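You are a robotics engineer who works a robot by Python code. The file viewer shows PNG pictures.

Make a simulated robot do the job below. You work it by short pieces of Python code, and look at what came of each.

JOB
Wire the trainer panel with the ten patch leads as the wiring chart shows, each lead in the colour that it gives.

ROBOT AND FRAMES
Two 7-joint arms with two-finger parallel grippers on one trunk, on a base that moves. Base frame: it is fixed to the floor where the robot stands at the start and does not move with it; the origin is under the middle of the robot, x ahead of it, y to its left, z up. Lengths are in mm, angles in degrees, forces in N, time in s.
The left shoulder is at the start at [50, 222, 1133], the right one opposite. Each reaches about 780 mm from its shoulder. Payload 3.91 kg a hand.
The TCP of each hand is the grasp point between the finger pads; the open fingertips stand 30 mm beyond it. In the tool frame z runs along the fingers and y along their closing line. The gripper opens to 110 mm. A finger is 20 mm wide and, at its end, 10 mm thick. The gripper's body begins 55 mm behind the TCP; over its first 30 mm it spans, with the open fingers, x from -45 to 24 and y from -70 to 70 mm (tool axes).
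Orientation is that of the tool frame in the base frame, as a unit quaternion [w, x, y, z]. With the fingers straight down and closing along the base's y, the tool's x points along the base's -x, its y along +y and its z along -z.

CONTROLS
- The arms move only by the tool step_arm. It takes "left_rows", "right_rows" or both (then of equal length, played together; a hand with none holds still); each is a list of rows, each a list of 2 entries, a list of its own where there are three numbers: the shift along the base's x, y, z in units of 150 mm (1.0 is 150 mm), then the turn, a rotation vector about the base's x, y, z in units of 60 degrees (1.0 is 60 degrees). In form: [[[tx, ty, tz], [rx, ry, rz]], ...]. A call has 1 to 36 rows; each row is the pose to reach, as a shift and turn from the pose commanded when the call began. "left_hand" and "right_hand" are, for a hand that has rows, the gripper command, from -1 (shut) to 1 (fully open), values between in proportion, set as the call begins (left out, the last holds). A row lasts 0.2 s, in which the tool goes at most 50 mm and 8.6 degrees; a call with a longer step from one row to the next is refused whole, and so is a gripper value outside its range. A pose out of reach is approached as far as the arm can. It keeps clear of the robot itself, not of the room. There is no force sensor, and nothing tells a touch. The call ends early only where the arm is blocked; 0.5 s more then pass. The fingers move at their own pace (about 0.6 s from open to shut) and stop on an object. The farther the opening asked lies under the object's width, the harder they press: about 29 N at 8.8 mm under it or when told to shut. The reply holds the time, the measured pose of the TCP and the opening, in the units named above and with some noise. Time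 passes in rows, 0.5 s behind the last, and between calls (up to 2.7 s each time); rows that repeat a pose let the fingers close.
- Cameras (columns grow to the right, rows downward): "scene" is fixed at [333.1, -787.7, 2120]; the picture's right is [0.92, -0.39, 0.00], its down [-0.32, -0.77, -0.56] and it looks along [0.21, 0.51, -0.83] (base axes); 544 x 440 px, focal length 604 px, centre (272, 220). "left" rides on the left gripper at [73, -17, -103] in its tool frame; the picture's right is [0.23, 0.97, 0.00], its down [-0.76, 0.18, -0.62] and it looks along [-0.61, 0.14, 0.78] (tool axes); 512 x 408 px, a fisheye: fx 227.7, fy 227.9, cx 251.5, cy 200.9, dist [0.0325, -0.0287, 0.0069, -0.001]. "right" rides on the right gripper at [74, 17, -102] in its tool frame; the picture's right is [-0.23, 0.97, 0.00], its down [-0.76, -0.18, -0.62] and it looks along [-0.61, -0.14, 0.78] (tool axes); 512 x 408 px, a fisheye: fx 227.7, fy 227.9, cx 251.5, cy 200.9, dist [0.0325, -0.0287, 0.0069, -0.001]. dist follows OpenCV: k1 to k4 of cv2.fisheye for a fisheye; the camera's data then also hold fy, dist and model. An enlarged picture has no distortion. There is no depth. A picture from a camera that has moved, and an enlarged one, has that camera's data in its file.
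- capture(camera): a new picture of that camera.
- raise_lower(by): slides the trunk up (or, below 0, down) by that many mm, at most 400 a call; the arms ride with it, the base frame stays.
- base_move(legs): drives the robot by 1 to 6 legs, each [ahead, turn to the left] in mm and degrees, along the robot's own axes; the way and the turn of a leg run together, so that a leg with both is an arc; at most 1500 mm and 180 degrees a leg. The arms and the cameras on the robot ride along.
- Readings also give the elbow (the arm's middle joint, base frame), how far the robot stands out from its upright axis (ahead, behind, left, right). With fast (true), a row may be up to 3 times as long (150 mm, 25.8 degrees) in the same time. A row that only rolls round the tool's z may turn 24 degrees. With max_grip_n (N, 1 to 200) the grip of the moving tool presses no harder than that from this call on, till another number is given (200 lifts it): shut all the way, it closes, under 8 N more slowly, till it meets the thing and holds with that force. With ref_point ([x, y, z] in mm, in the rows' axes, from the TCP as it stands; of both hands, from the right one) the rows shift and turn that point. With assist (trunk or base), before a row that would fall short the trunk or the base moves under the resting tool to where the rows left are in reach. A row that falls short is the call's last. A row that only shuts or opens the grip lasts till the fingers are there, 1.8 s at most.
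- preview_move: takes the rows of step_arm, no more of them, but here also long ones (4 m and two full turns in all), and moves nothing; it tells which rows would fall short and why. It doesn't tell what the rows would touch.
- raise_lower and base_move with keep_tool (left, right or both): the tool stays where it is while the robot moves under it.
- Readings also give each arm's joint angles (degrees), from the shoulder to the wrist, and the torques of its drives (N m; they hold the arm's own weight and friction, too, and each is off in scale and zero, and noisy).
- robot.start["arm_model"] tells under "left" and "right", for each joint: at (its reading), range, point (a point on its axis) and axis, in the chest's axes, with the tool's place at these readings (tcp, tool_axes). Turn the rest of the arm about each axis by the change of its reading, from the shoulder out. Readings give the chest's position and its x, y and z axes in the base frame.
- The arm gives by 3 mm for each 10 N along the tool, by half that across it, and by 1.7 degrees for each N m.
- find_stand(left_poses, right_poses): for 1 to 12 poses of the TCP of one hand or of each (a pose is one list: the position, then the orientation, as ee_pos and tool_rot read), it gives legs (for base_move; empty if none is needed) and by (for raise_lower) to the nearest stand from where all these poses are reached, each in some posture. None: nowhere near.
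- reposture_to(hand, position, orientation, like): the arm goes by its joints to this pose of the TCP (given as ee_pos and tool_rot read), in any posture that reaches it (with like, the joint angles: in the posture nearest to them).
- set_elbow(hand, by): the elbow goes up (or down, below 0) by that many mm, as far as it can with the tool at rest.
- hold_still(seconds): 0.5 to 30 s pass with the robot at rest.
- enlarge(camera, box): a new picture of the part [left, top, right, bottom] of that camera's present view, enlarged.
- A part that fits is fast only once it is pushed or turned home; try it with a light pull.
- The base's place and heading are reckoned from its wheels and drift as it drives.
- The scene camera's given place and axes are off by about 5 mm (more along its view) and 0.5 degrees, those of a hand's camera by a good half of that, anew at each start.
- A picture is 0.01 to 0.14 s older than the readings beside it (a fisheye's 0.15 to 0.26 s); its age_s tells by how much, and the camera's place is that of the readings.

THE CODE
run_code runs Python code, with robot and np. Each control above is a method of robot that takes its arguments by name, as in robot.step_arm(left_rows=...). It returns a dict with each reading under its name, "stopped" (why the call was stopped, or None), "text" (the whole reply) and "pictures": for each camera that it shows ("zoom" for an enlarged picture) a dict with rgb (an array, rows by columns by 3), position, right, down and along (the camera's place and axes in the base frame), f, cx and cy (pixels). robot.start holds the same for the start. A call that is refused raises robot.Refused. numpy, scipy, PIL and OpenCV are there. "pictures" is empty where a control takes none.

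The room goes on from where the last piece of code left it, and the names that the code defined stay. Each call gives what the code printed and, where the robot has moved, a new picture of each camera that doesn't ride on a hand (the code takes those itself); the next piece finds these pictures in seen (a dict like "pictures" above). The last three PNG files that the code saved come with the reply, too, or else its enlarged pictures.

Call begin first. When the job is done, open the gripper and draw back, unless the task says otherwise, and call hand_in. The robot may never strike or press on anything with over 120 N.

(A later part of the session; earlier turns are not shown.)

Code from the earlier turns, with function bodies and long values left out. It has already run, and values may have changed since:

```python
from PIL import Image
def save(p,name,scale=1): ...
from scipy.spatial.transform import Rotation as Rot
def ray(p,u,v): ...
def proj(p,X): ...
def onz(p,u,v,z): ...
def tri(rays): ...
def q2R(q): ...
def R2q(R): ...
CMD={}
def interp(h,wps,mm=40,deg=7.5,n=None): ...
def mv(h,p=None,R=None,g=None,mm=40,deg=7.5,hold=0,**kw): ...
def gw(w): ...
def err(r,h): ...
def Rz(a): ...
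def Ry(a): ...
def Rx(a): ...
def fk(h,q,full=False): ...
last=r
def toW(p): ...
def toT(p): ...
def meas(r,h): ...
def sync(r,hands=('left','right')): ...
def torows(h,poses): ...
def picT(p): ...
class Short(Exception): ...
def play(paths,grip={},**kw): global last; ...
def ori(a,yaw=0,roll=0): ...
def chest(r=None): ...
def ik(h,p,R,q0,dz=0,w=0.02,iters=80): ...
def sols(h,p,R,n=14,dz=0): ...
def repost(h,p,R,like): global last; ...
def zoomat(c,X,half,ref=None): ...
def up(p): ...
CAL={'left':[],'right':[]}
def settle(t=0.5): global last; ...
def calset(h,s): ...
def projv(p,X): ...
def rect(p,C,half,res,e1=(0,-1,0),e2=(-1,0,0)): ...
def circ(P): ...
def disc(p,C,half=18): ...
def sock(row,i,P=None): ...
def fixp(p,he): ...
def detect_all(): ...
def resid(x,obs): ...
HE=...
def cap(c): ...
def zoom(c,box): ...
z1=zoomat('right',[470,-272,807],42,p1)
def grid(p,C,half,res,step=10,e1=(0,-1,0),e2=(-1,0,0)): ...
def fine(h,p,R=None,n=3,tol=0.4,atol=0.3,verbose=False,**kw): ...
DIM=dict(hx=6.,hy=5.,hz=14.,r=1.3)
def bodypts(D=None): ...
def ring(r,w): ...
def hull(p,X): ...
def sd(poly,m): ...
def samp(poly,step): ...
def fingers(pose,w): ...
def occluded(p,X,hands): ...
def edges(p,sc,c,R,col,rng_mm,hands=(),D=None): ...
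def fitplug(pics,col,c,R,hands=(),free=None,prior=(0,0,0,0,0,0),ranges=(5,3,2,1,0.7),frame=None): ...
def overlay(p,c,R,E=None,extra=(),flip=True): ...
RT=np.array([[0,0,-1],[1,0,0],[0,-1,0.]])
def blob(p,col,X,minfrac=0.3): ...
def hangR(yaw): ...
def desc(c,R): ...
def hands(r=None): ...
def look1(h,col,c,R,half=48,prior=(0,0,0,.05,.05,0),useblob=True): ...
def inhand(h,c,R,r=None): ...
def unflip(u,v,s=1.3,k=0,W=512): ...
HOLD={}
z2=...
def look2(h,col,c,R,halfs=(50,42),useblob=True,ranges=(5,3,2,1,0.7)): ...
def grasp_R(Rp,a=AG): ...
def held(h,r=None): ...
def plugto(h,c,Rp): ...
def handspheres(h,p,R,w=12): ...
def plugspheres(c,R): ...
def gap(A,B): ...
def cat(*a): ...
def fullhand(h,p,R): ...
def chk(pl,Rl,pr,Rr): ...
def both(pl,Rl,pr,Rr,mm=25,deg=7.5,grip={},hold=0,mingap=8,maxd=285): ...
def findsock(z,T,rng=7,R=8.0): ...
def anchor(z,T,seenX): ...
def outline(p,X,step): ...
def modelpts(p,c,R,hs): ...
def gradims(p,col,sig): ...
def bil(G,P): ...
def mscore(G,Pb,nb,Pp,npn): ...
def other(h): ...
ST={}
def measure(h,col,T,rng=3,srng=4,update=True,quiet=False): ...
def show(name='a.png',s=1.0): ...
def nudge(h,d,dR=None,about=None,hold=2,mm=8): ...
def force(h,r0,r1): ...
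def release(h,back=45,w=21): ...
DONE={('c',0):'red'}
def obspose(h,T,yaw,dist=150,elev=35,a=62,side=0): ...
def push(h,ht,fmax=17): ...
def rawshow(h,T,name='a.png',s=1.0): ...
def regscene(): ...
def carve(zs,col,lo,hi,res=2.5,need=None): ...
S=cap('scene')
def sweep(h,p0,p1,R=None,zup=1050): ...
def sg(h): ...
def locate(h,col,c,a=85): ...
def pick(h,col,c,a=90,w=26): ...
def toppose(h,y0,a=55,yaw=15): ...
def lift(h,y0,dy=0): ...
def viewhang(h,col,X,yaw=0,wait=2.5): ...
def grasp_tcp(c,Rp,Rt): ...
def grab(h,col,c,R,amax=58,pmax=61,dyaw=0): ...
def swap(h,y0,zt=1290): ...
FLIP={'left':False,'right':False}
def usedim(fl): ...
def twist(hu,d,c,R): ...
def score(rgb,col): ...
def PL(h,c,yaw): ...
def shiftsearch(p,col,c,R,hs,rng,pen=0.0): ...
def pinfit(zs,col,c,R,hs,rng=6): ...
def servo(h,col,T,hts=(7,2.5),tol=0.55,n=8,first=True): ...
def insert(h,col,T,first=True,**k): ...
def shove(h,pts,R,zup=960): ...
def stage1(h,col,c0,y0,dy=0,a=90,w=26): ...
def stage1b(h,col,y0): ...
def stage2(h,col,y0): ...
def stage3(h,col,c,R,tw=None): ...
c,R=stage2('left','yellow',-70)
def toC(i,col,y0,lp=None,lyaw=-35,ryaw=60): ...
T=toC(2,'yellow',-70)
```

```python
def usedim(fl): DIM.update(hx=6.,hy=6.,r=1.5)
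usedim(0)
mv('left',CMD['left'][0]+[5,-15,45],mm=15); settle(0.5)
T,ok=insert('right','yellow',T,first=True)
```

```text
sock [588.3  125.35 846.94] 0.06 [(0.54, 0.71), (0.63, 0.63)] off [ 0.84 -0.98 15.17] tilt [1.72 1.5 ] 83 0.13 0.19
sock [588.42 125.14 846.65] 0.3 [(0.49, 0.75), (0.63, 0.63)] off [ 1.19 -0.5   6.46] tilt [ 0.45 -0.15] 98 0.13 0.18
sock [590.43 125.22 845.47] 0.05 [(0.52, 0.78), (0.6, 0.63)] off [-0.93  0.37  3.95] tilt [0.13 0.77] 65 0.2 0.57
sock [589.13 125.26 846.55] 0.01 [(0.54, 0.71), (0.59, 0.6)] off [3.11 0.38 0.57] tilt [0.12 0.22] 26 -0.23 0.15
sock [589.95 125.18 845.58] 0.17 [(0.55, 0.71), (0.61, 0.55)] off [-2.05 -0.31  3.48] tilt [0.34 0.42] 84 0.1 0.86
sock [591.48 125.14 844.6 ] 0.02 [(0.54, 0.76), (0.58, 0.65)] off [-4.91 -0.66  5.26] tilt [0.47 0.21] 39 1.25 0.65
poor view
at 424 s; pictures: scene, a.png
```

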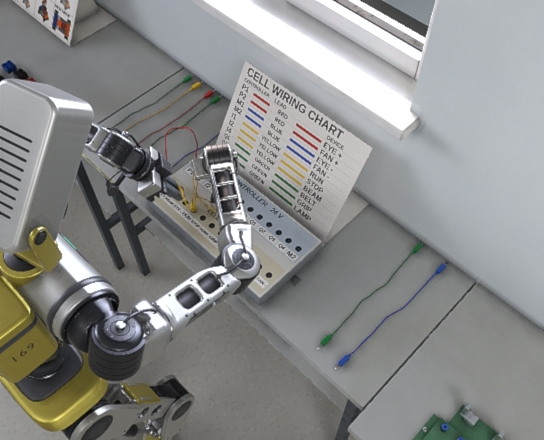

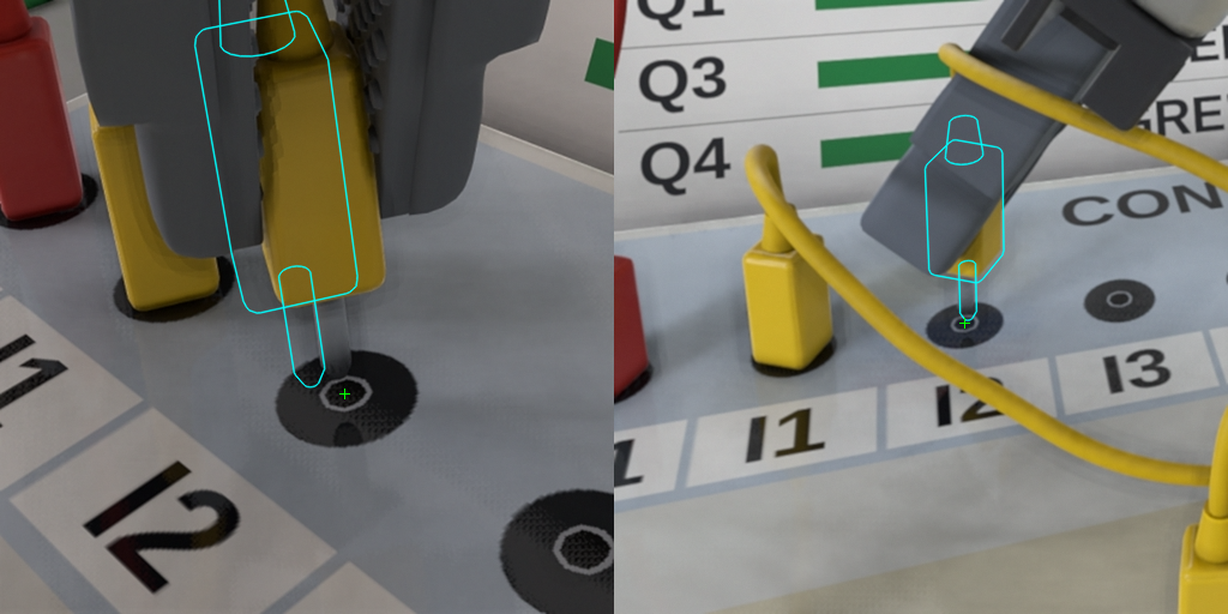

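```python
def camM(p): return np.array([p['right'],p['down'],p['along']]).T
def c_in_t(p,pose): return pose[1].T@(p['position']-pose[0]),pose[1].T@camM(p)
CIT={}
for h in ('left','right'):
    L=[c_in_t(fixp(p,HE[h]),pose) for pose,p in CAL[h]]; print(h,np.array([l[0] for l in L]).mean(0),np.array([l[0] for l in L]).std(0))
    CIT[h]=(np.median([l[0] for l in L],0),Rot.from_matrix([l[1] for l in L]).mean().as_matrix())
def toolof(h,p):
    Rt=camM(p)@CIT[h][1].T; return p['position']-Rt@CIT[h][0],Rt
print(meas(last,'right')[0],toolof('right',ST['raw'][0])[0],HOLD['right'][0])
for i in range(4):
    p=cap('right'); z=zoomat('right',T,48,p); print(toolof('right',p)[0],toolof('right',z)[0]); r=settle(0.5); print('  ',meas(r,'right')[0])
```

```text
left [ 71.38 -16.25 -97.86] [0.71 0.75 0.89]
right [ 69.89  16.88 -98.77] [1.17 1.06 1.  ]
[584.46 117.55 898.7 ] [586.43 114.93 898.18] [ 4.94  1.53 21.41]
[586.43 114.93 898.18] [586.43 114.93 898.18]
   [584.46 117.55 898.6 ]
[586.38 115.04 898.06] [586.38 115.04 898.06]
   [584.41 117.68 898.6 ]
[586.27 115.1  898.06] [586.27 115.1  898.06]
   [584.32 117.72 898.6 ]
[586.27 115.1  898.06] [586.27 115.1  898.06]
   [584.41 117.68 898.6 ]
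at 426 s; pictures: scene, 738_zoom.png, 741_zoom.png, 744_zoom.png
```

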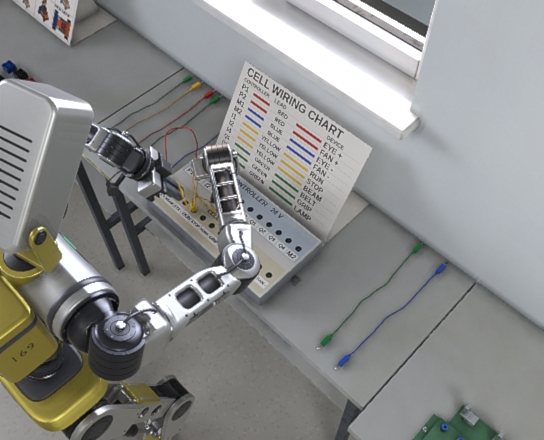

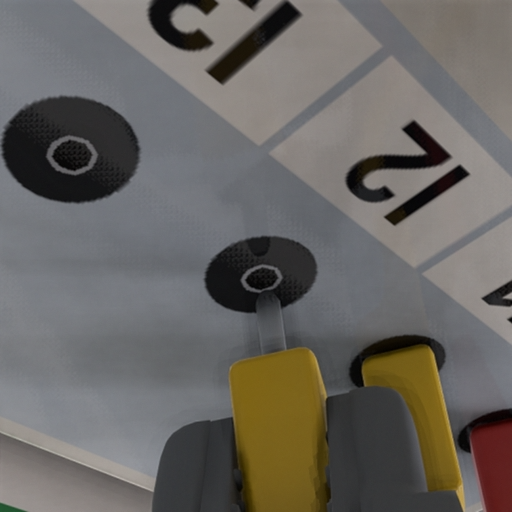

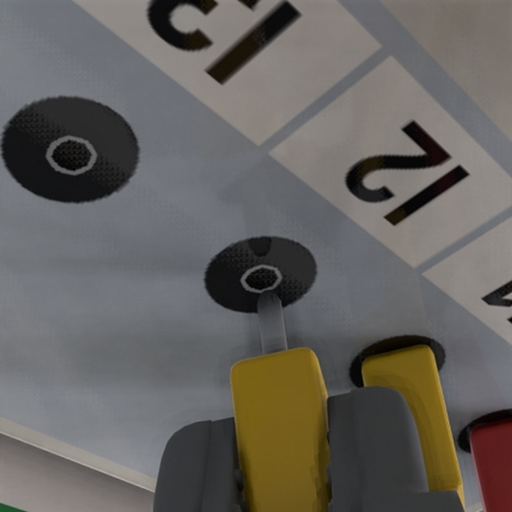

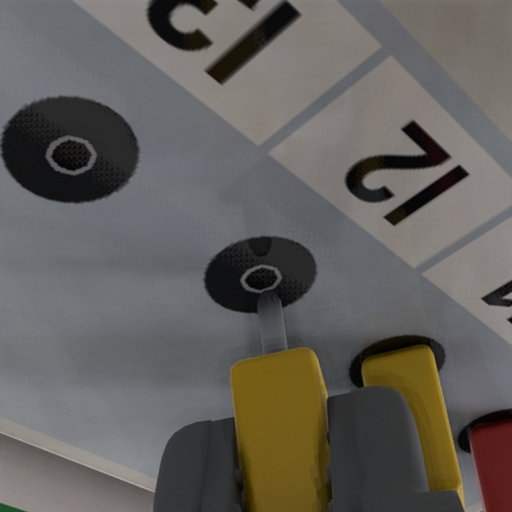

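```python
def measure(h,col,T,rng=3,srng=4,update=True,quiet=False):
    c,R=held(h); aim=(T+c)/2 if c[2]-T[2]<60 else T+[0,0,20]; o=other(h)
    zs=[zoomat(h,aim,48),zoomat(o,aim,42)]
    f=[findsock(z,T,srng) for z in zs]
    Ts,e=tri([(z['position'],(q[0]-z['position'])/np.linalg.norm(q[0]-z['position'])) for z,q in zip(zs,f)])
    Z=[anchor(z,Ts,q[0]) for z,q in zip(zs,f)]
    p,Rt=toolof(h,Z[0]); hs=[((p,Rt),last[h+'_gripper_width']),(toolof(o,Z[1]),last[o+'_gripper_width'])]
    c,R,inf=pinfit(Z,col,p+Rt@HOLD[h][0],Rt@HOLD[h][1],hs,rng); off=c+28*R[:,2]-Ts
    if update:
        # keep the plug on the own camera's ray
        ep=np.cross(c+28*R[:,2]-Z[0]['position'],c+28*R[:,2]-Z[1]['position']); ep/=np.linalg.norm(ep)
        HOLD[h]=(Rt.T@(c+inf['ep']*ep-p),Rt.T@R)
    if not quiet: print('sock',Ts,[q[1] for q in f],'off',off,'tilt',np.degrees(np.arcsin(R[:2,2])),inf['score'],inf['ep'],'hold',HOLD[h][0])
    ST.update(Z=Z,c=c,R=R,T=Ts,off=off,raw=zs,q=min(q[1][0]+q[1][1] for q in f),inf=inf)
    return Ts,off,R
nudge('right',[0,0,6]); T=sock('c',2)+[0,0,1]
T,ok=insert('right','yellow',T,first=True)
```

```text
sock [589.25 125.41 846.86] [(0.53, 0.69), (0.64, 0.62)] off [-1.03 -0.43  8.71] tilt [0.19 0.07] 94 0.06 hold [ 3.05  1.32 23.06]
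sock [589.75 125.22 846.44] [(0.53, 0.71), (0.62, 0.64)] off [-0.07  0.47  7.62] tilt [ 0.14 -0.07] 96 0.03 hold [ 2.58  1.16 24.13]
sock [589.89 125.12 845.66] [(0.53, 0.76), (0.6, 0.57)] off [-0.44  0.35  2.58] tilt [0.38 0.39] 72 0.11 hold [ 2.82  1.18 23.69]
sock [590.48 125.24 845.54] [(0.55, 0.72), (0.6, 0.63)] off [ 0.17 -0.28  2.66] tilt [0.43 0.25] 73 0.1 hold [ 3.09  1.35 22.86]
4:3.5/2N 7:4.5/4N 10:8.0/3N 13:9.4/6N 16:9.1/9N 19:13.1/8N 22:13.1/11N 25:13.1/15N 28:13.2/19N lat [-0.22 -0.01] [ 0.67 -0.45] OK
at 436 s; pictures: scene, a.png
```

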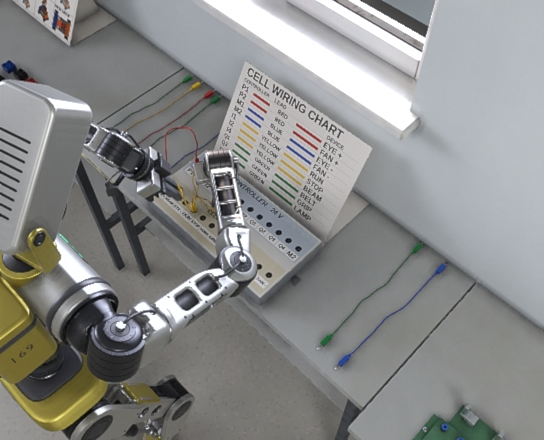

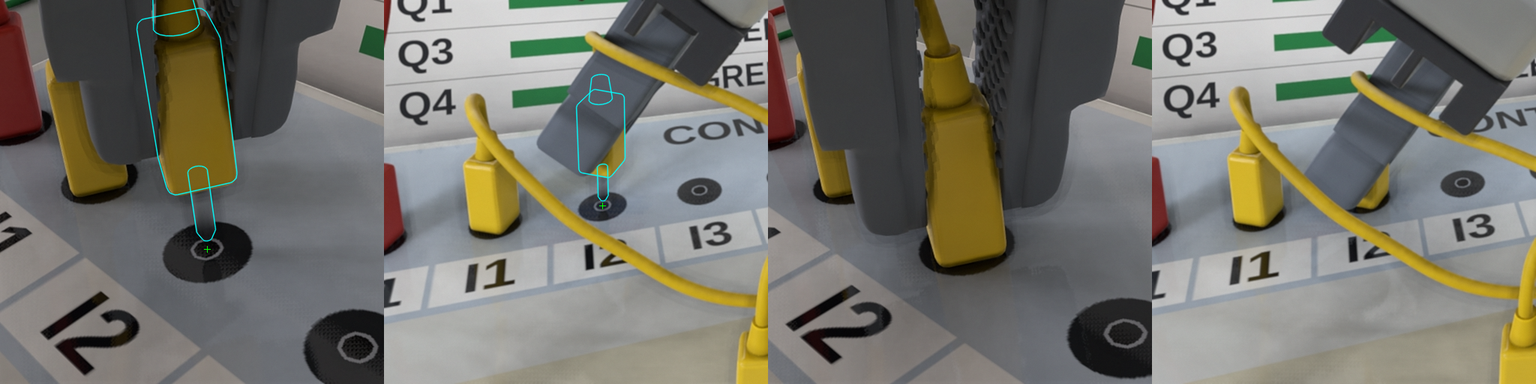

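```python
def toD(i,col,lyaw=-12,oyaw=75,elev=35,dist=255):
    T=sock('d',i)+[0,0,1]
    Rr=obspose('right',T,oyaw,dist=dist,elev=elev)
    y=min(CMD['right'][0][1]-60,Rr[0][1]-20)
    mv('right',[CMD['right'][0][0],y,max(CMD['right'][0][2]+10,Rr[0][2]+15)],mm=18); mv('right',Rr[0]+[15,-30,15],Rr[1],mm=20); mv('right',*Rr,g=gw(90),mm=20)
    both(*PL('left',T+[-12,0,95],lyaw),*Rr,mm=15)
    both(*PL('left',T+[0,0,43],lyaw),*Rr,mm=12); settle(0.5)
    save(np.hstack([up(cap('left')),up(cap('right'))]),'b.png',1.0)
    T,off,R=measure('left',col,T,7,7); show('a.png',1.0); return T
release('right',back=60); DONE[('c',2)]='yellow'
T=toD(4,'yellow')
```

```text
sock [485.64  57.25 845.46] [(0.66, 0.74), (0.58, 0.73)] off [ 2.96  0.01 13.07] tilt [-0.63  0.33] 77 0.12 hold [-1.19  0.86 27.99]
at 447 s; pictures: scene, b.png, a.png
```

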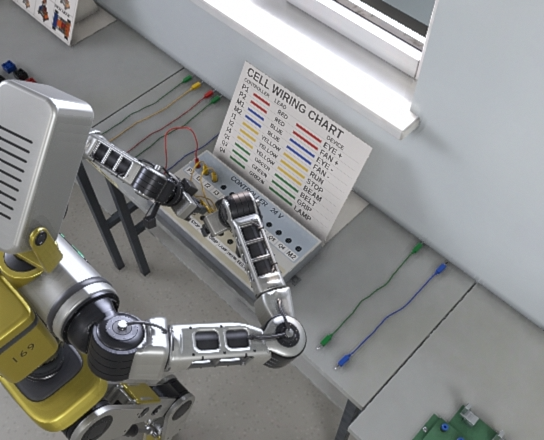

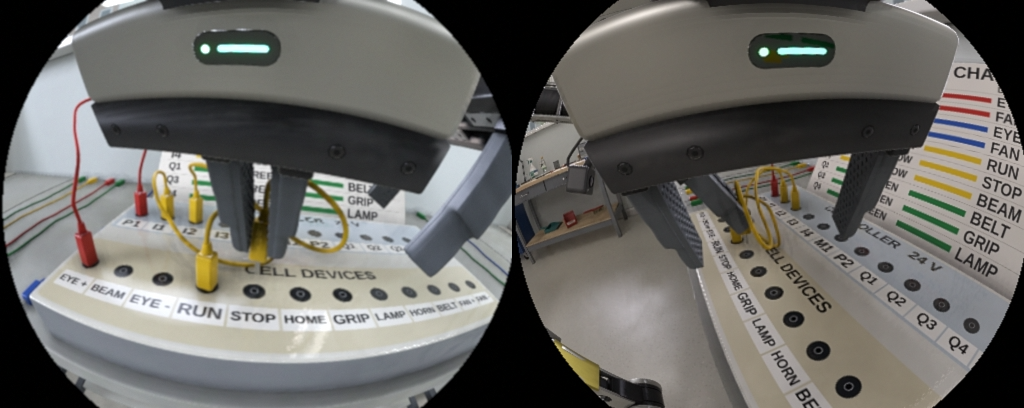

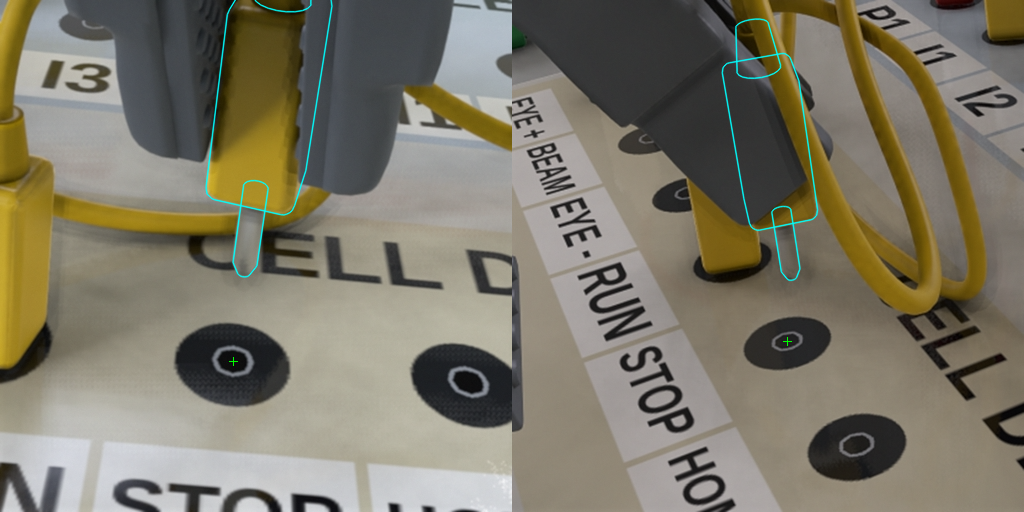

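```python
def finishD(i,col,T,first=False):
    T,ok=insert('left',col,T,first=first)
    if ok:
        release('left'); DONE[('d',i)]=col
        mv('left',[400,T[1]+30,960],ori(55,-10),g=1,mm=20); mv('right',[430,max(T[1]-260,-330),990],ori(62,45)); settle(1)
        save(np.hstack([up(cap('left')),up(cap('right'))]),'b.png',1.0)
        save(zoomat('scene',[540,T[1]+20,880],50,S),'c.png',1.3)
finishD(4,'yellow',T)
```

```text
sock [485.63  57.35 845.48] [(0.65, 0.76), (0.58, 0.74)] off [ 2.89 -0.05 13.14] tilt [-0.79  0.32] 78 0.08 hold [-1.23  0.92 27.9 ]
sock [485.07  56.18 845.48] [(0.65, 0.77), (0.61, 0.71)] off [ 0.83 -0.51  7.9 ] tilt [-0.05  0.03] 74 0.03 hold [-0.55  0.86 26.95]
sock [485.27  56.92 845.25] [(0.62, 0.67), (0.58, 0.71)] off [-0.39  0.25  2.41] tilt [-0.12  0.49] 51 -0.04 hold [-0.54  0.65 26.53]
4:2.9/3N 7:4.7/3N 10:6.8/6N 13:8.2/9N 16:12.1/9N 19:11.5/12N 22:11.6/16N 25:11.7/25N lat [-0.22 -0.01] [ 3.17 -4.66] OK
at 462 s; pictures: scene, a.png, b.png, c.png
```

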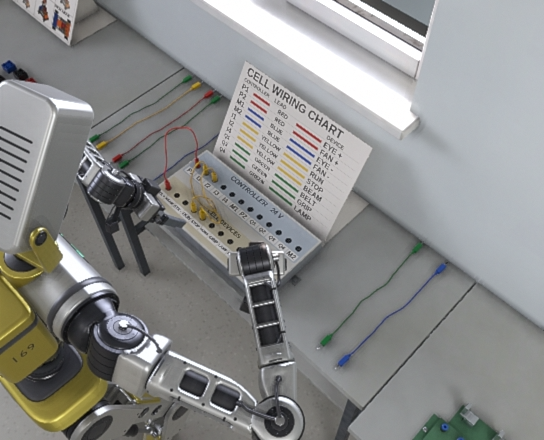

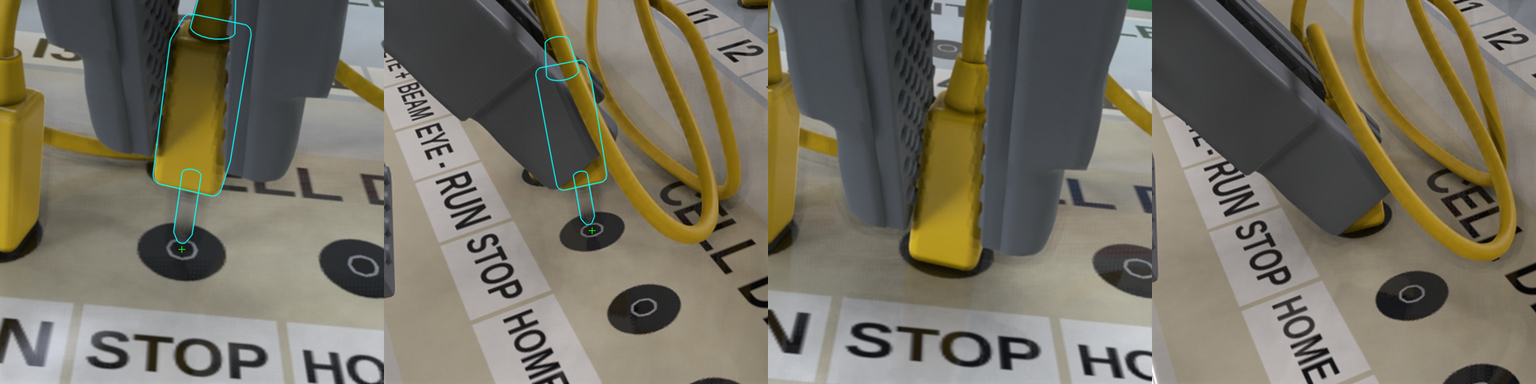

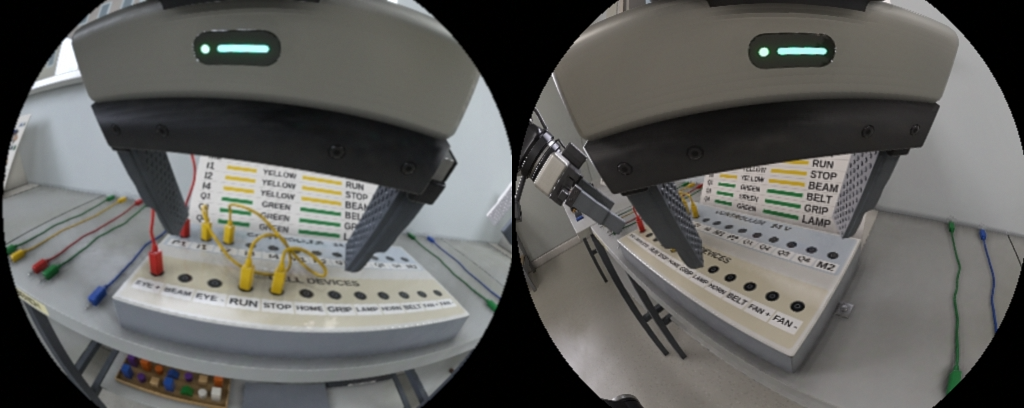

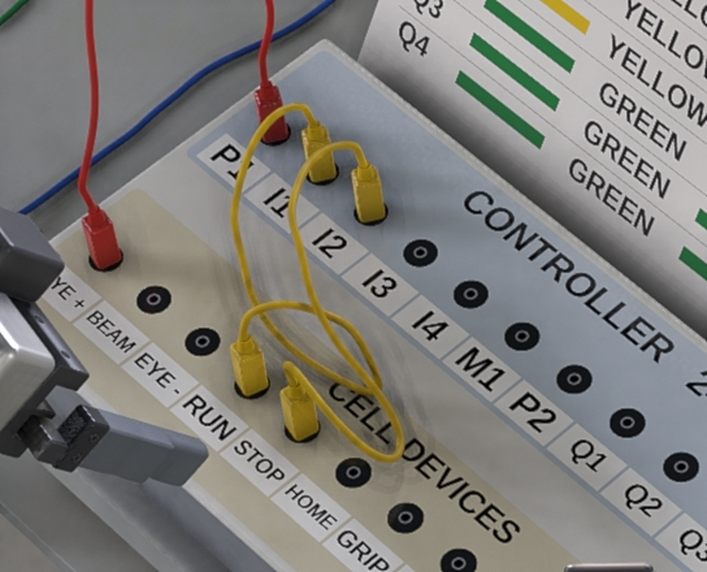

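```python
def lift(h,y0,dy=0):
    p=CMD[h][0]; y=p[1]+dy
    mv(h,[p[0]+5,p[1]+dy/2,950],mm=25)
    mv(h,[500,y,1150],ori(72),mm=25)
    if h=='left':
        mv(h,[470,min(y,420),1290],ori(55),mm=25)
        mv(h,[385,min(y,380),1335],ori(38,-5),mm=20)
        mv(h,[385,110,1335],ori(38,-15),mm=20)
    else: mv(h,[480,max(y,-380),1290],ori(55),mm=25)
    mv(h,*toppose(h,y0),mm=20)
for p,Rr in [([385,380,1335],ori(38,-5)),([385,240,1335],ori(38,-10)),([385,110,1335],ori(38,-15)),toppose('left',-30)]: print(ik('left',p,Rr,[120,40,-70,110,90,-95,50]))
mv('left',[400,330,1000],ori(65,0)); mv('left',[450,466,960],ori(80,0))
FLIP.update(left=False,right=False); pick('left','yellow',[461,470,805])
```

```text
(array([ 127.61,   78.5 ,  -61.17,  109.85,   95.93, -102.81,   28.66]), np.float64(6.844314581545836e-16), np.float64(12.188496111286256), array([ 141.06,  518.77, 1210.02]))
(array([135.53,  62.37, -69.33, 118.41,  99.36, -98.17,  50.8 ]), np.float64(1.209255086727601e-15), np.float64(16.826202989483008), array([ 189.65,  485.72, 1270.96]))
(array([138.08,  41.3 , -73.06, 116.19,  97.73, -92.97,  66.19]), np.float64(1.2211429072528053e-15), np.float64(22.031905299704775), array([ 240.  ,  412.85, 1335.37]))
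(array([131.97,  12.45, -83.57,  82.71,  99.47, -90.86,  59.  ]), np.float64(5.8158027878064875e-16), np.float64(24.136504508845263), array([ 304.53,  275.65, 1354.61]))
lying [465.28 474.9  805.3 ] yaw -1.7 101 96
 again [465.62 473.53 805.3 ] 96 90
 width 10.8 [1.2  0.83 0.  ]
at 470 s; pictures: scene, a.png
```

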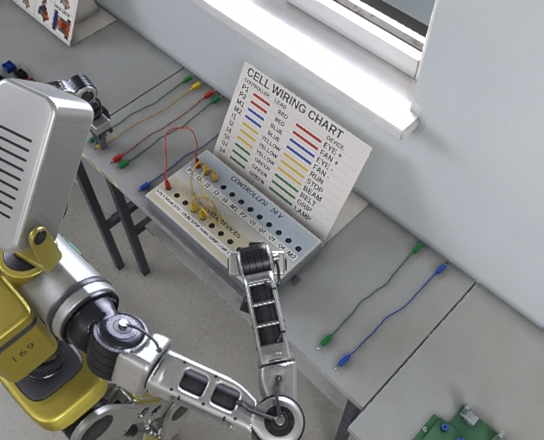

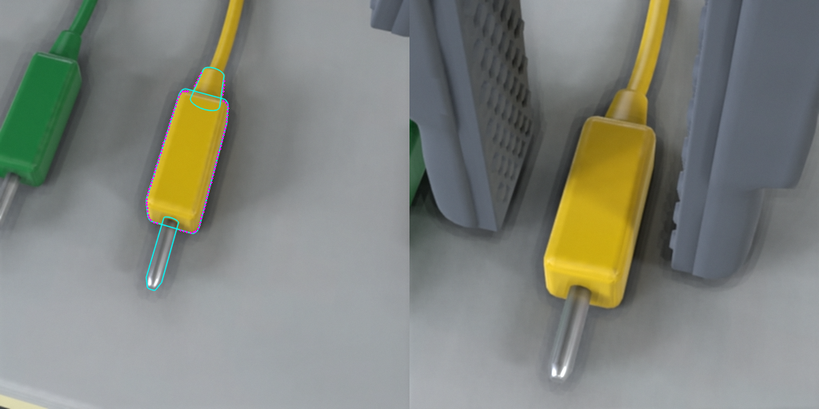

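```python
lift('left',-40); stage1b('left','yellow',-40)
```

```text
STOPPED None
time: 481.8
left_ee_pos: [381.8, 83.4, 1334.5]
left_tool_rot: [0.438, -0.06, 0.896, 0.03]
left_gripper_width: 10.8
left_joint angles: [128.0, 38.1, -61.2, 116.6, 92.8, -101.3, 67.2]
left_joint torques: [8.11, -1.24, 3.9, -5.11, -0.8, 0.36, 0.01]
left_elbow: [166.8, 307.6, 1316.2]
left hand out of reach, approached as far as the arm can: row 1 (row 1: the arm would meet the robot's body; short by 17.0 mm and 2.0 degrees)
right_ee_pos: [545.1, -185.4, 988.8]
right_tool_rot: [0.198, -0.546, 0.803, 0.134]
right_gripper_width: 90.4
right_joint angles: [62.6, 71.2, -59.1, 129.9, 81.0, -71.9, 11.1]
right_joint torques: [6.54, 3.75, 6.12, 0.36, -0.07, 0.71, -0.02]
right_elbow: [439.2, -543.6, 1116.9]
left joints allow a turn about the tool's z of: [240.0, -20.0]
trunk travel left (down, up): [-399.0, 83.0]
robot x, y, heading: [99.4, -144.9, 22.8]
stands out: [447.0, 293.0, 461.0, 566.0]
chest position: [102.5, -144.5, 1156.5]
chest axes: [[0.9206, 0.3906, -0.0001], [-0.3906, 0.9206, 0.0001], [0.0001, -0.0001, 1.0]]
Traceback (most recent call last):
  File "code71", line 2, in <module>
    lift('left',-40); stage1b('left','yellow',-40)
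    ~~~~^^^^^^^^^^^^
  File "code70", line 11, in lift
    mv(h,*toppose(h,y0),mm=20)
    ~~^^^^^^^^^^^^^^^^^^^^^^^^
  File "code6", line 45, in mv
    return play({h:ps},{} if g is None else {h:g},**kw)
  File "code9", line 32, in play
    print('STOPPED',r['stopped']); print(r['text']); sync(r,paths.keys()); raise Short()
                                                                           ^^^^^^^^^^^^^
Short
at 482 s; pictures: scene
```

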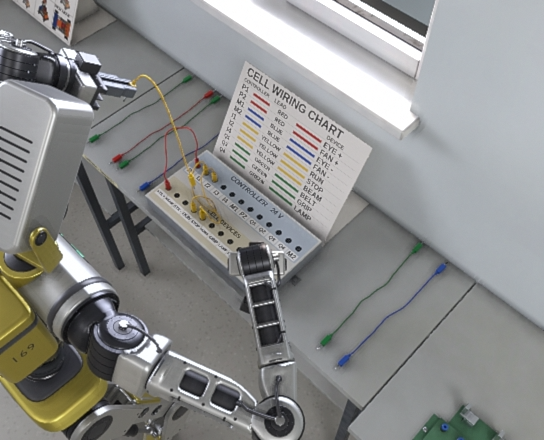

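```python
def lift(h,y0,dy=0):
    p=CMD[h][0]; y=p[1]+dy
    mv(h,[p[0]+5,p[1]+dy/2,950],mm=25)
    mv(h,[500,y,1150],ori(72),mm=25)
    if h=='left':
        mv(h,[470,min(y,420),1290],ori(55),mm=25)
        mv(h,[388,min(y,380),1335],ori(38,-5),mm=20)
        mv(h,[388,165,1335],ori(38,-18),mm=20)
        mv(h,[450,110,1330],ori(45,-18),mm=20)
    else: mv(h,[480,max(y,-380),1290],ori(55),mm=25)
    mv(h,*toppose(h,y0),mm=20)
mv('left',[450,100,1330],ori(45,-18),mm=20); mv('left',*toppose('left',-40),mm=20)
stage1b('left','yellow',-40)
```

```text
blobs [540.77 -31.75 983.37] [0.78, 0.78]
right c [541.95 -31.22 982.38] tip [541.22 -30.8  954.39] tilt [-1.5   0.85] yaw -10.2 187 134 0.13 [-0.15 -0.17]
 a 58 in hand [ 3.09  0.58 25.47] e [-0.09  0.58 -0.62] 91 77
 width 11.0
at 500 s; pictures: scene, b.png
```

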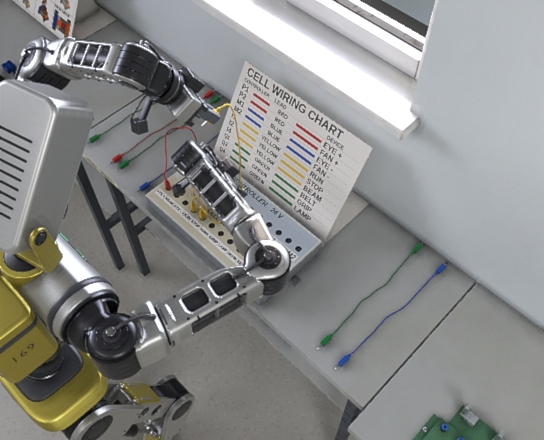

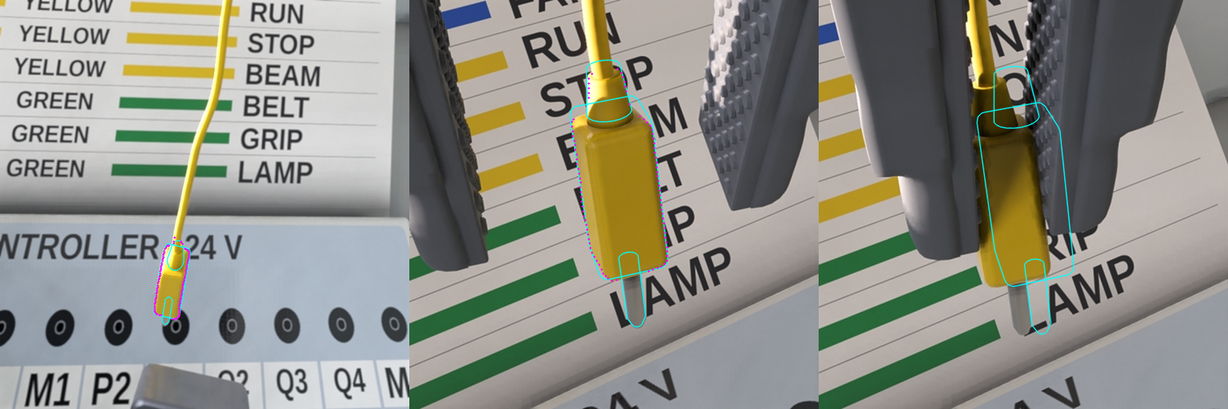

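```python
c,R=stage2('right','yellow',-40)
stage3('right','yellow',c,R)
```

```text
[67.8, 8.2, -97.5, 106.1, -20.6, -94.7, 94.2] [ 362.3   253.62 1052.7 ]
 blobs [ 502.84  -30.65 1008.14] [0.63, 0.63]
left c [ 503.69  -29.93 1007.96] tip [491.08 -32.07 983.05] tilt [-26.79  -4.39] yaw 18.6 203 177 0.11 [-0.11 -0.12]
tilt along -26.841071294950087
 blobs [ 497.05  -61.42 1006.18] [1.63, 1.63]
left c [ 498.12  -59.81 1006.98] tip [492.77 -70.76 981.77] tilt [-11.   -23.02] yaw -11.9 191 164 0.12 [-0.14  0.05]
 a 58 in hand [ 3.62 -3.18 28.23] e [ 0.52 -3.3   2.06] 93 83
 a 58 in hand [ 2.79  3.   25.74] e [-0.21  2.9  -0.45] 96 88
 width 11.3
at 525 s; pictures: scene, a.png, b.png
```

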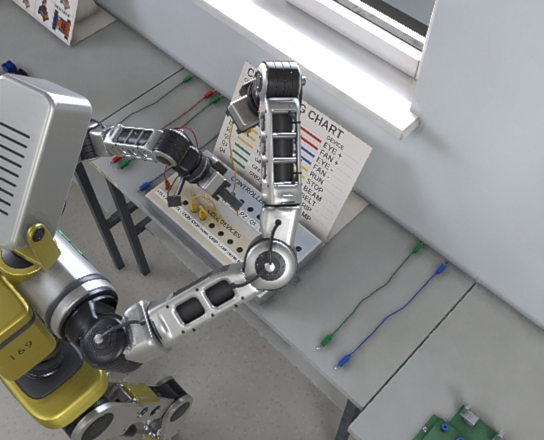

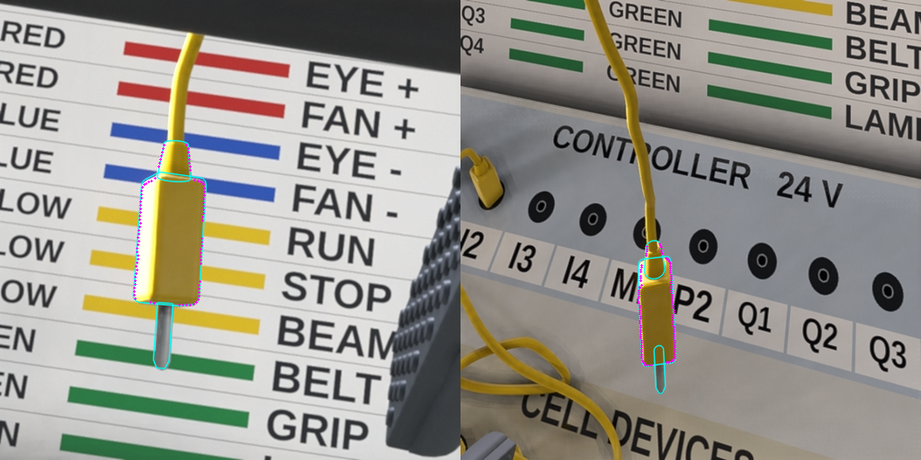

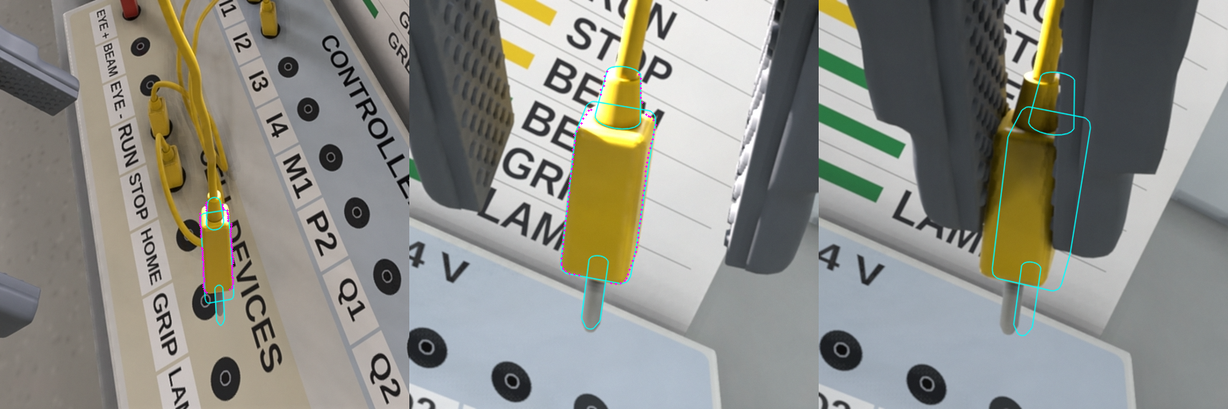

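```python
def toC2(i,col,y0,lp=None,lyaw=-35,ryaw=60):
    """right hand starts on top"""
    T=sock('c',i)+[0,0,1]; y=T[1]; lp=np.array(lp if lp is not None else [445,y-36,995],float)
    both(*PL('left',[450,y0+40,1020],-25),*PL('right',[560,y0-70,1225],70),maxd=300)
    both(*PL('left',[430,max(y0+60,lp[1]),1020],lyaw),*PL('right',[595,min(y0-50,y-50),1080],65))
    both(*PL('left',[430,max(y0+60,lp[1]),1010],lyaw),*PL('right',[595,y-40,960],ryaw))
    both(*PL('left',lp,lyaw),*PL('right',T+[0,0,75],ryaw),mm=20)
    mv('right',*PL('right',T+[0,0,43],ryaw),mm=12); settle(0.7)
    save(np.hstack([up(cap('left')),up(cap('right'))]),'b.png',1.0)
    T,off,R=measure('right',col,T,7,7); show('a.png',1.0); return T
T=toC2(4,'yellow',-40)
```

```text
sock [589.78  55.7  846.36] [(0.62, 0.68), (0.63, 0.64)] off [ 2.19  2.61 13.37] tilt [ 0.25 -1.86] 87 0.16 hold [ 0.4   1.51 27.33]
at 533 s; pictures: scene, b.png, a.png
```

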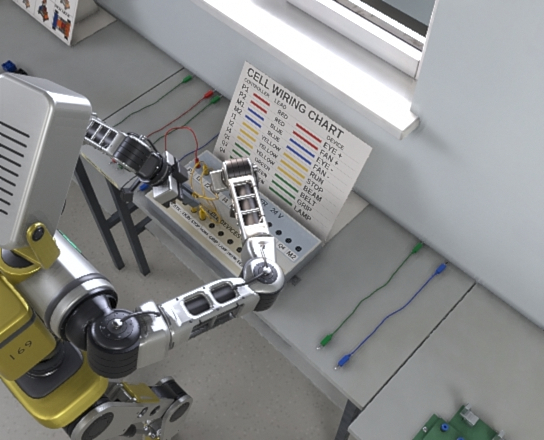

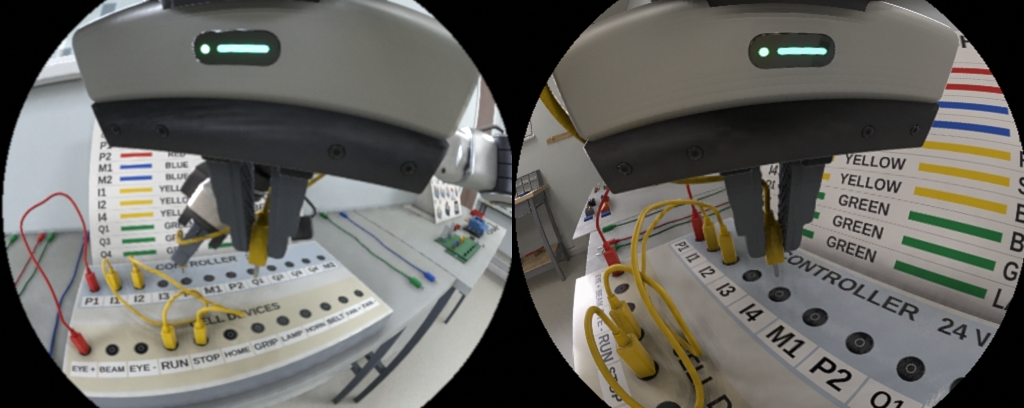

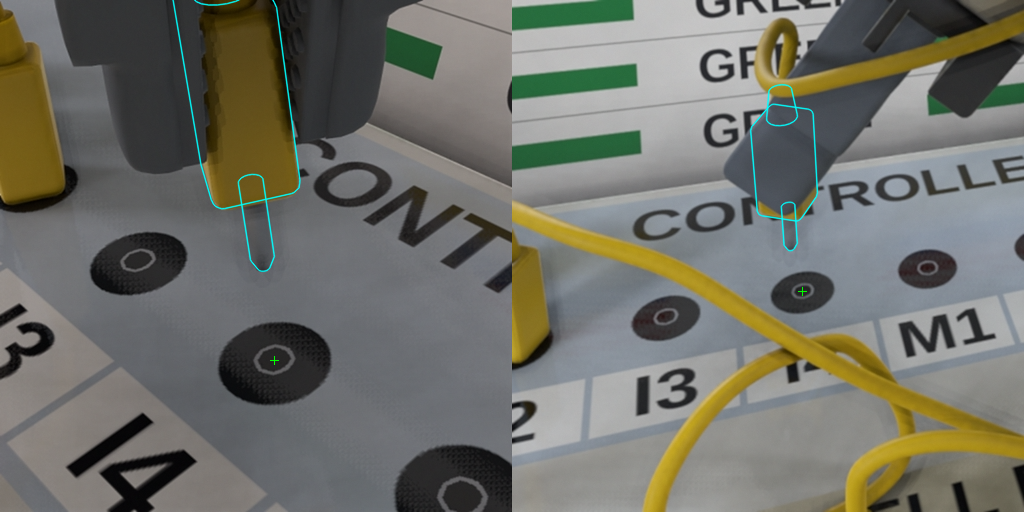

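```python
T,ok=insert('right','yellow',T,first=False)
Image.open('a.png').save('c.png')
def toD2(i,col,lyaw=-8,oyaw=55,elev=31,dist=300,side=-24):
    T=sock('d',i)+[0,0,1]
    Rr=obspose('right',T,oyaw,dist=dist,elev=elev,side=side); print(Rr[0],chk(*PL('left',T+[0,0,28],lyaw),*Rr))
    y=min(CMD['right'][0][1]-70,Rr[0][1]-40)
    mv('right',[CMD['right'][0][0],y,1000],mm=18)
    both(*PL('left',T+[-35,0,130],lyaw),*CMD['right'],mm=15)
    both(*CMD['left'],[Rr[0][0],y,1000],Rr[1],mm=20)
    both(*PL('left',T+[-10,0,85],lyaw),*Rr,mm=15,grip={'right':-1})
    both(*PL('left',T+[0,0,43],lyaw),*Rr,mm=12); settle(0.5)
    save(np.hstack([up(cap('left')),up(cap('right'))]),'b.png',1.0)
    T,off,R=measure('left',col,T,7,7); show('a.png',1.0); return T
if ok:
    release('right',back=60); DONE[('c',4)]='yellow'
    T=toD2(1,'yellow')
```

```text
sock [589.72  55.7  846.39] [(0.6, 0.71), (0.65, 0.62)] off [ 2.22  2.62 13.36] tilt [ 0.28 -1.87] 88 0.17 hold [ 0.37  1.55 27.29]
sock [589.35  55.61 845.93] [(0.52, 0.77), (0.62, 0.62)] off [ 0.31 -0.08  7.24] tilt [0.2  0.41] 79 0.2 hold [ 0.87  1.67 26.49]
sock [589.32  55.84 847.7 ] [(0.53, 0.74), (0.61, 0.58)] off [-0.18  0.26  3.  ] tilt [0.46 0.84] 62 0.24 hold [ 0.63  1.67 26.71]
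4:3.0/2N 7:7.2/3N 10:9.7/5N 13:10.4/6N 16:12.8/8N 19:14.1/9N 22:14.2/13N 25:14.3/18N lat [ 1.16 -0.6 ] [-0.49  0.23] OK
[443.49  -9.56 944.05] (54.31820058059567, None)
sock [486.83 158.54 844.19] [(0.6, 0.68), (0.56, 0.69)] off [ 0.16  0.28 14.35] tilt [-2.85 -0.02] 79 -0.05 hold [ 1.2   0.88 28.95]
at 553 s; pictures: scene, c.png, b.png, a.png
```

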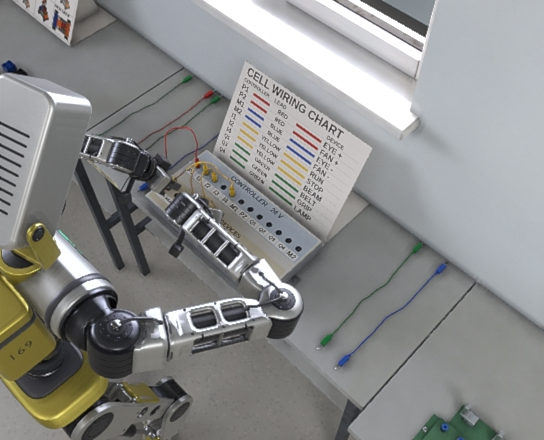

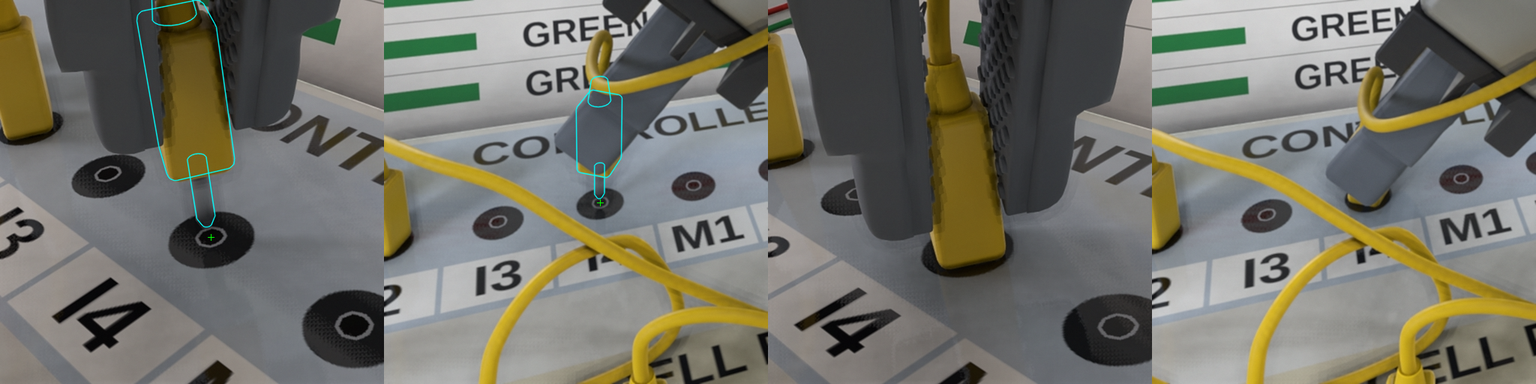

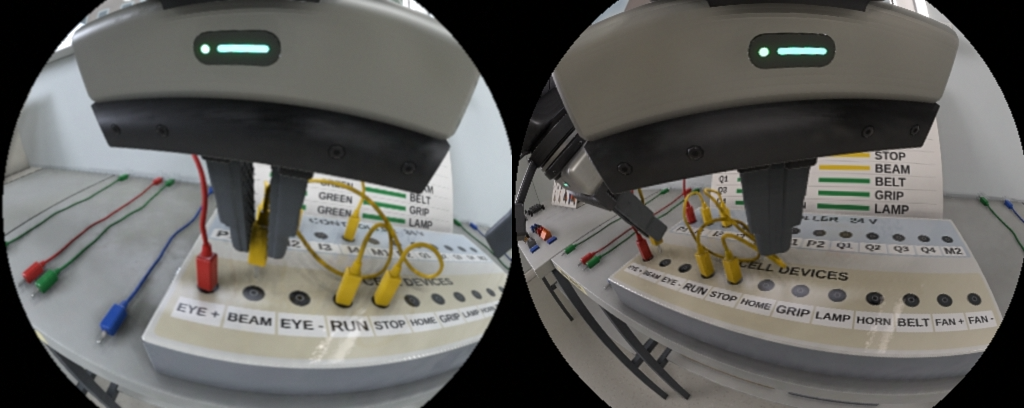

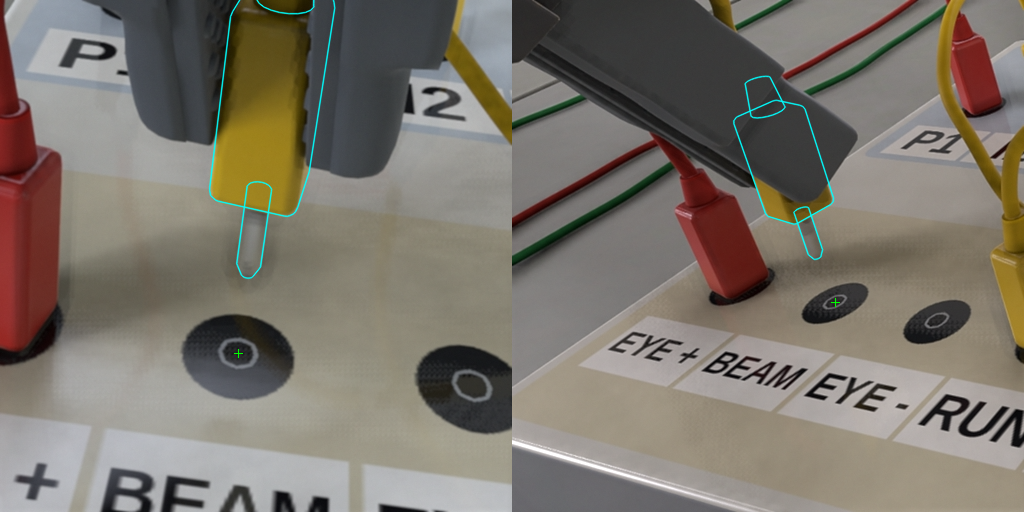

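```python
finishD(1,'yellow',T)
```

```text
sock [486.85 158.6  844.23] [(0.56, 0.68), (0.57, 0.68)] off [ 0.19  0.27 14.31] tilt [-2.84 -0.08] 79 -0.09 hold [ 1.17  0.96 28.98]
sock [485.82 157.6  844.16] [(0.65, 0.72), (0.58, 0.66)] off [0.24 0.12 7.59] tilt [-0.33 -0.53] 84 0.03 hold [ 1.01  1.23 29.48]
sock [486.5  158.3  844.42] [(0.58, 0.7), (0.56, 0.68)] off [ 0.14 -0.4   2.47] tilt [ 0.21 -0.66] 57 -0.07 hold [ 1.83  1.04 27.55]
4:3.1/1N 7:4.7/4N 10:7.9/6N 13:8.9/9N 16:12.7/7N 19:13.2/10N 22:12.9/16N 25:13.0/23N lat [1.72 0.47] [ 4.71 -4.9 ] OK
STOPPED None
time: 565.7
left_ee_pos: [371.0, 164.0, 957.5]
left_tool_rot: [0.297, -0.11, 0.948, 0.03]
left_gripper_width: 109.8
left_joint angles: [52.5, 61.1, -65.4, 143.8, 40.8, -84.2, 67.0]
left_joint torques: [7.65, 2.83, 4.97, 0.36, -0.46, 0.19, -0.02]
left_elbow: [81.7, 363.5, 1075.7]
left hand out of reach, approached as far as the arm can: row 4 (row 4: joint 4 at its end (1 is at the shoulder); short by 6.0 mm and 0.0 degrees)
right_ee_pos: [482.1, -1.8, 945.1]
right_tool_rot: [0.215, -0.438, 0.866, 0.11]
right_gripper_width: 0.0
right_joint angles: [73.9, 29.4, -85.0, 120.4, 52.3, -80.2, 60.4]
right_joint torques: [9.54, -0.25, 6.44, 0.99, -0.27, 0.35, -0.01]
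right_elbow: [523.4, -344.8, 1096.9]
left joints allow a turn about the tool's z of: [270.0, -170.0]
trunk travel left (down, up): [-410.0, 73.0]
robot x, y, heading: [99.4, -144.9, 22.8]
stands out: [430.0, 293.0, 538.0, 409.0]
chest position: [102.0, -143.9, 1167.4]
chest axes: [[0.9206, 0.3905, -0.0001], [-0.3905, 0.9206, 0.0001], [0.0001, 0.0, 1.0]]
Traceback (most recent call last):
  File "code76", line 2, in <module>
    finishD(1,'yellow',T)
    ~~~~~~~^^^^^^^^^^^^^^
  File "code69", line 6, in finishD
    mv('left',[400,T[1]+30,960],ori(55,-10),g=1,mm=20); mv('right',[430,max(T[1]-260,-330),990],ori(62,45)); settle(1)
    ~~^^^^^^^^^^^^^^^^^^^^^^^^^^^^^^^^^^^^^^^^^^^^^^^^
  File "code6", line 45, in mv
    return play({h:ps},{} if g is None else {h:g},**kw)
  File "code9", line 32, in play
    print('STOPPED',r['stopped']); print(r['text']); sync(r,paths.keys()); raise Short()
                                                                           ^^^^^^^^^^^^^
Short
at 566 s; pictures: scene, a.png
```

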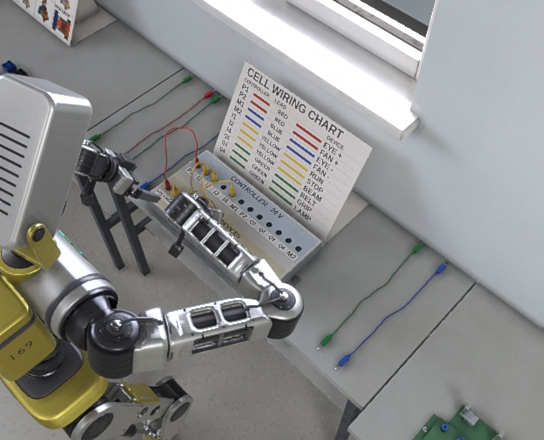

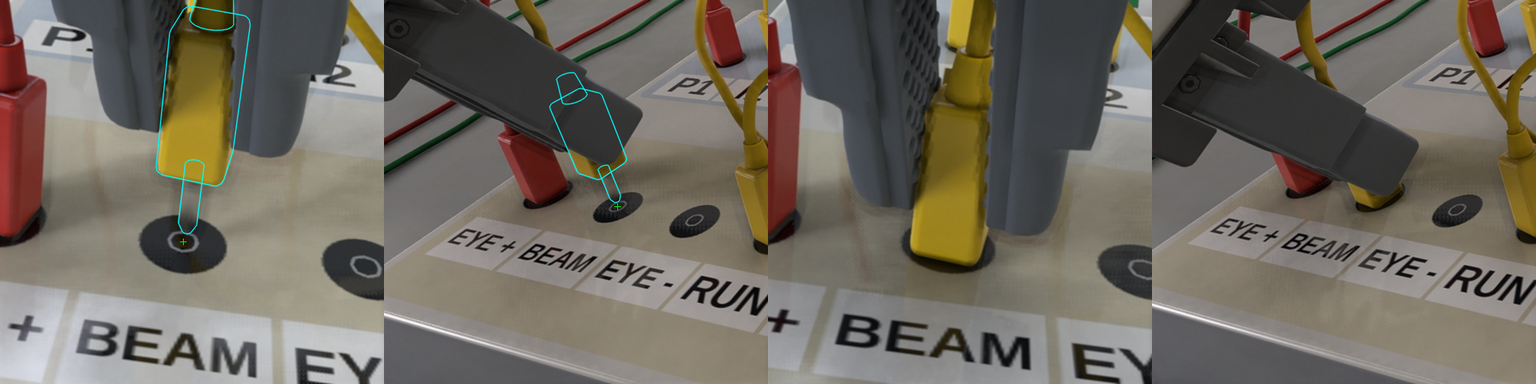

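```python
def finishD(i,col,T,first=False):
    T,ok=insert('left',col,T,first=first)
    if ok:
        release('left'); DONE[('d',i)]=col
        mv('right',[435,max(T[1]-300,-380),990],ori(62,40)); mv('left',[420,T[1]+20,965],ori(58,-10),mm=20); mv('left',g=1,hold=2); settle(0.5)
        save(np.hstack([up(cap('left')),up(cap('right'))]),'b.png',1.0)
        save(zoomat('scene',[540,T[1]+20,880],50,S),'c.png',1.3)
mv('right',[435,-160,990],ori(62,40)); settle(0.5)
save(np.hstack([up(cap('left')),up(cap('right'))]),'b.png',1.0)
save(zoomat('scene',[540,100,880],50,S),'c.png',1.3)
```

```text
at 567 s; pictures: scene, b.png, c.png
```

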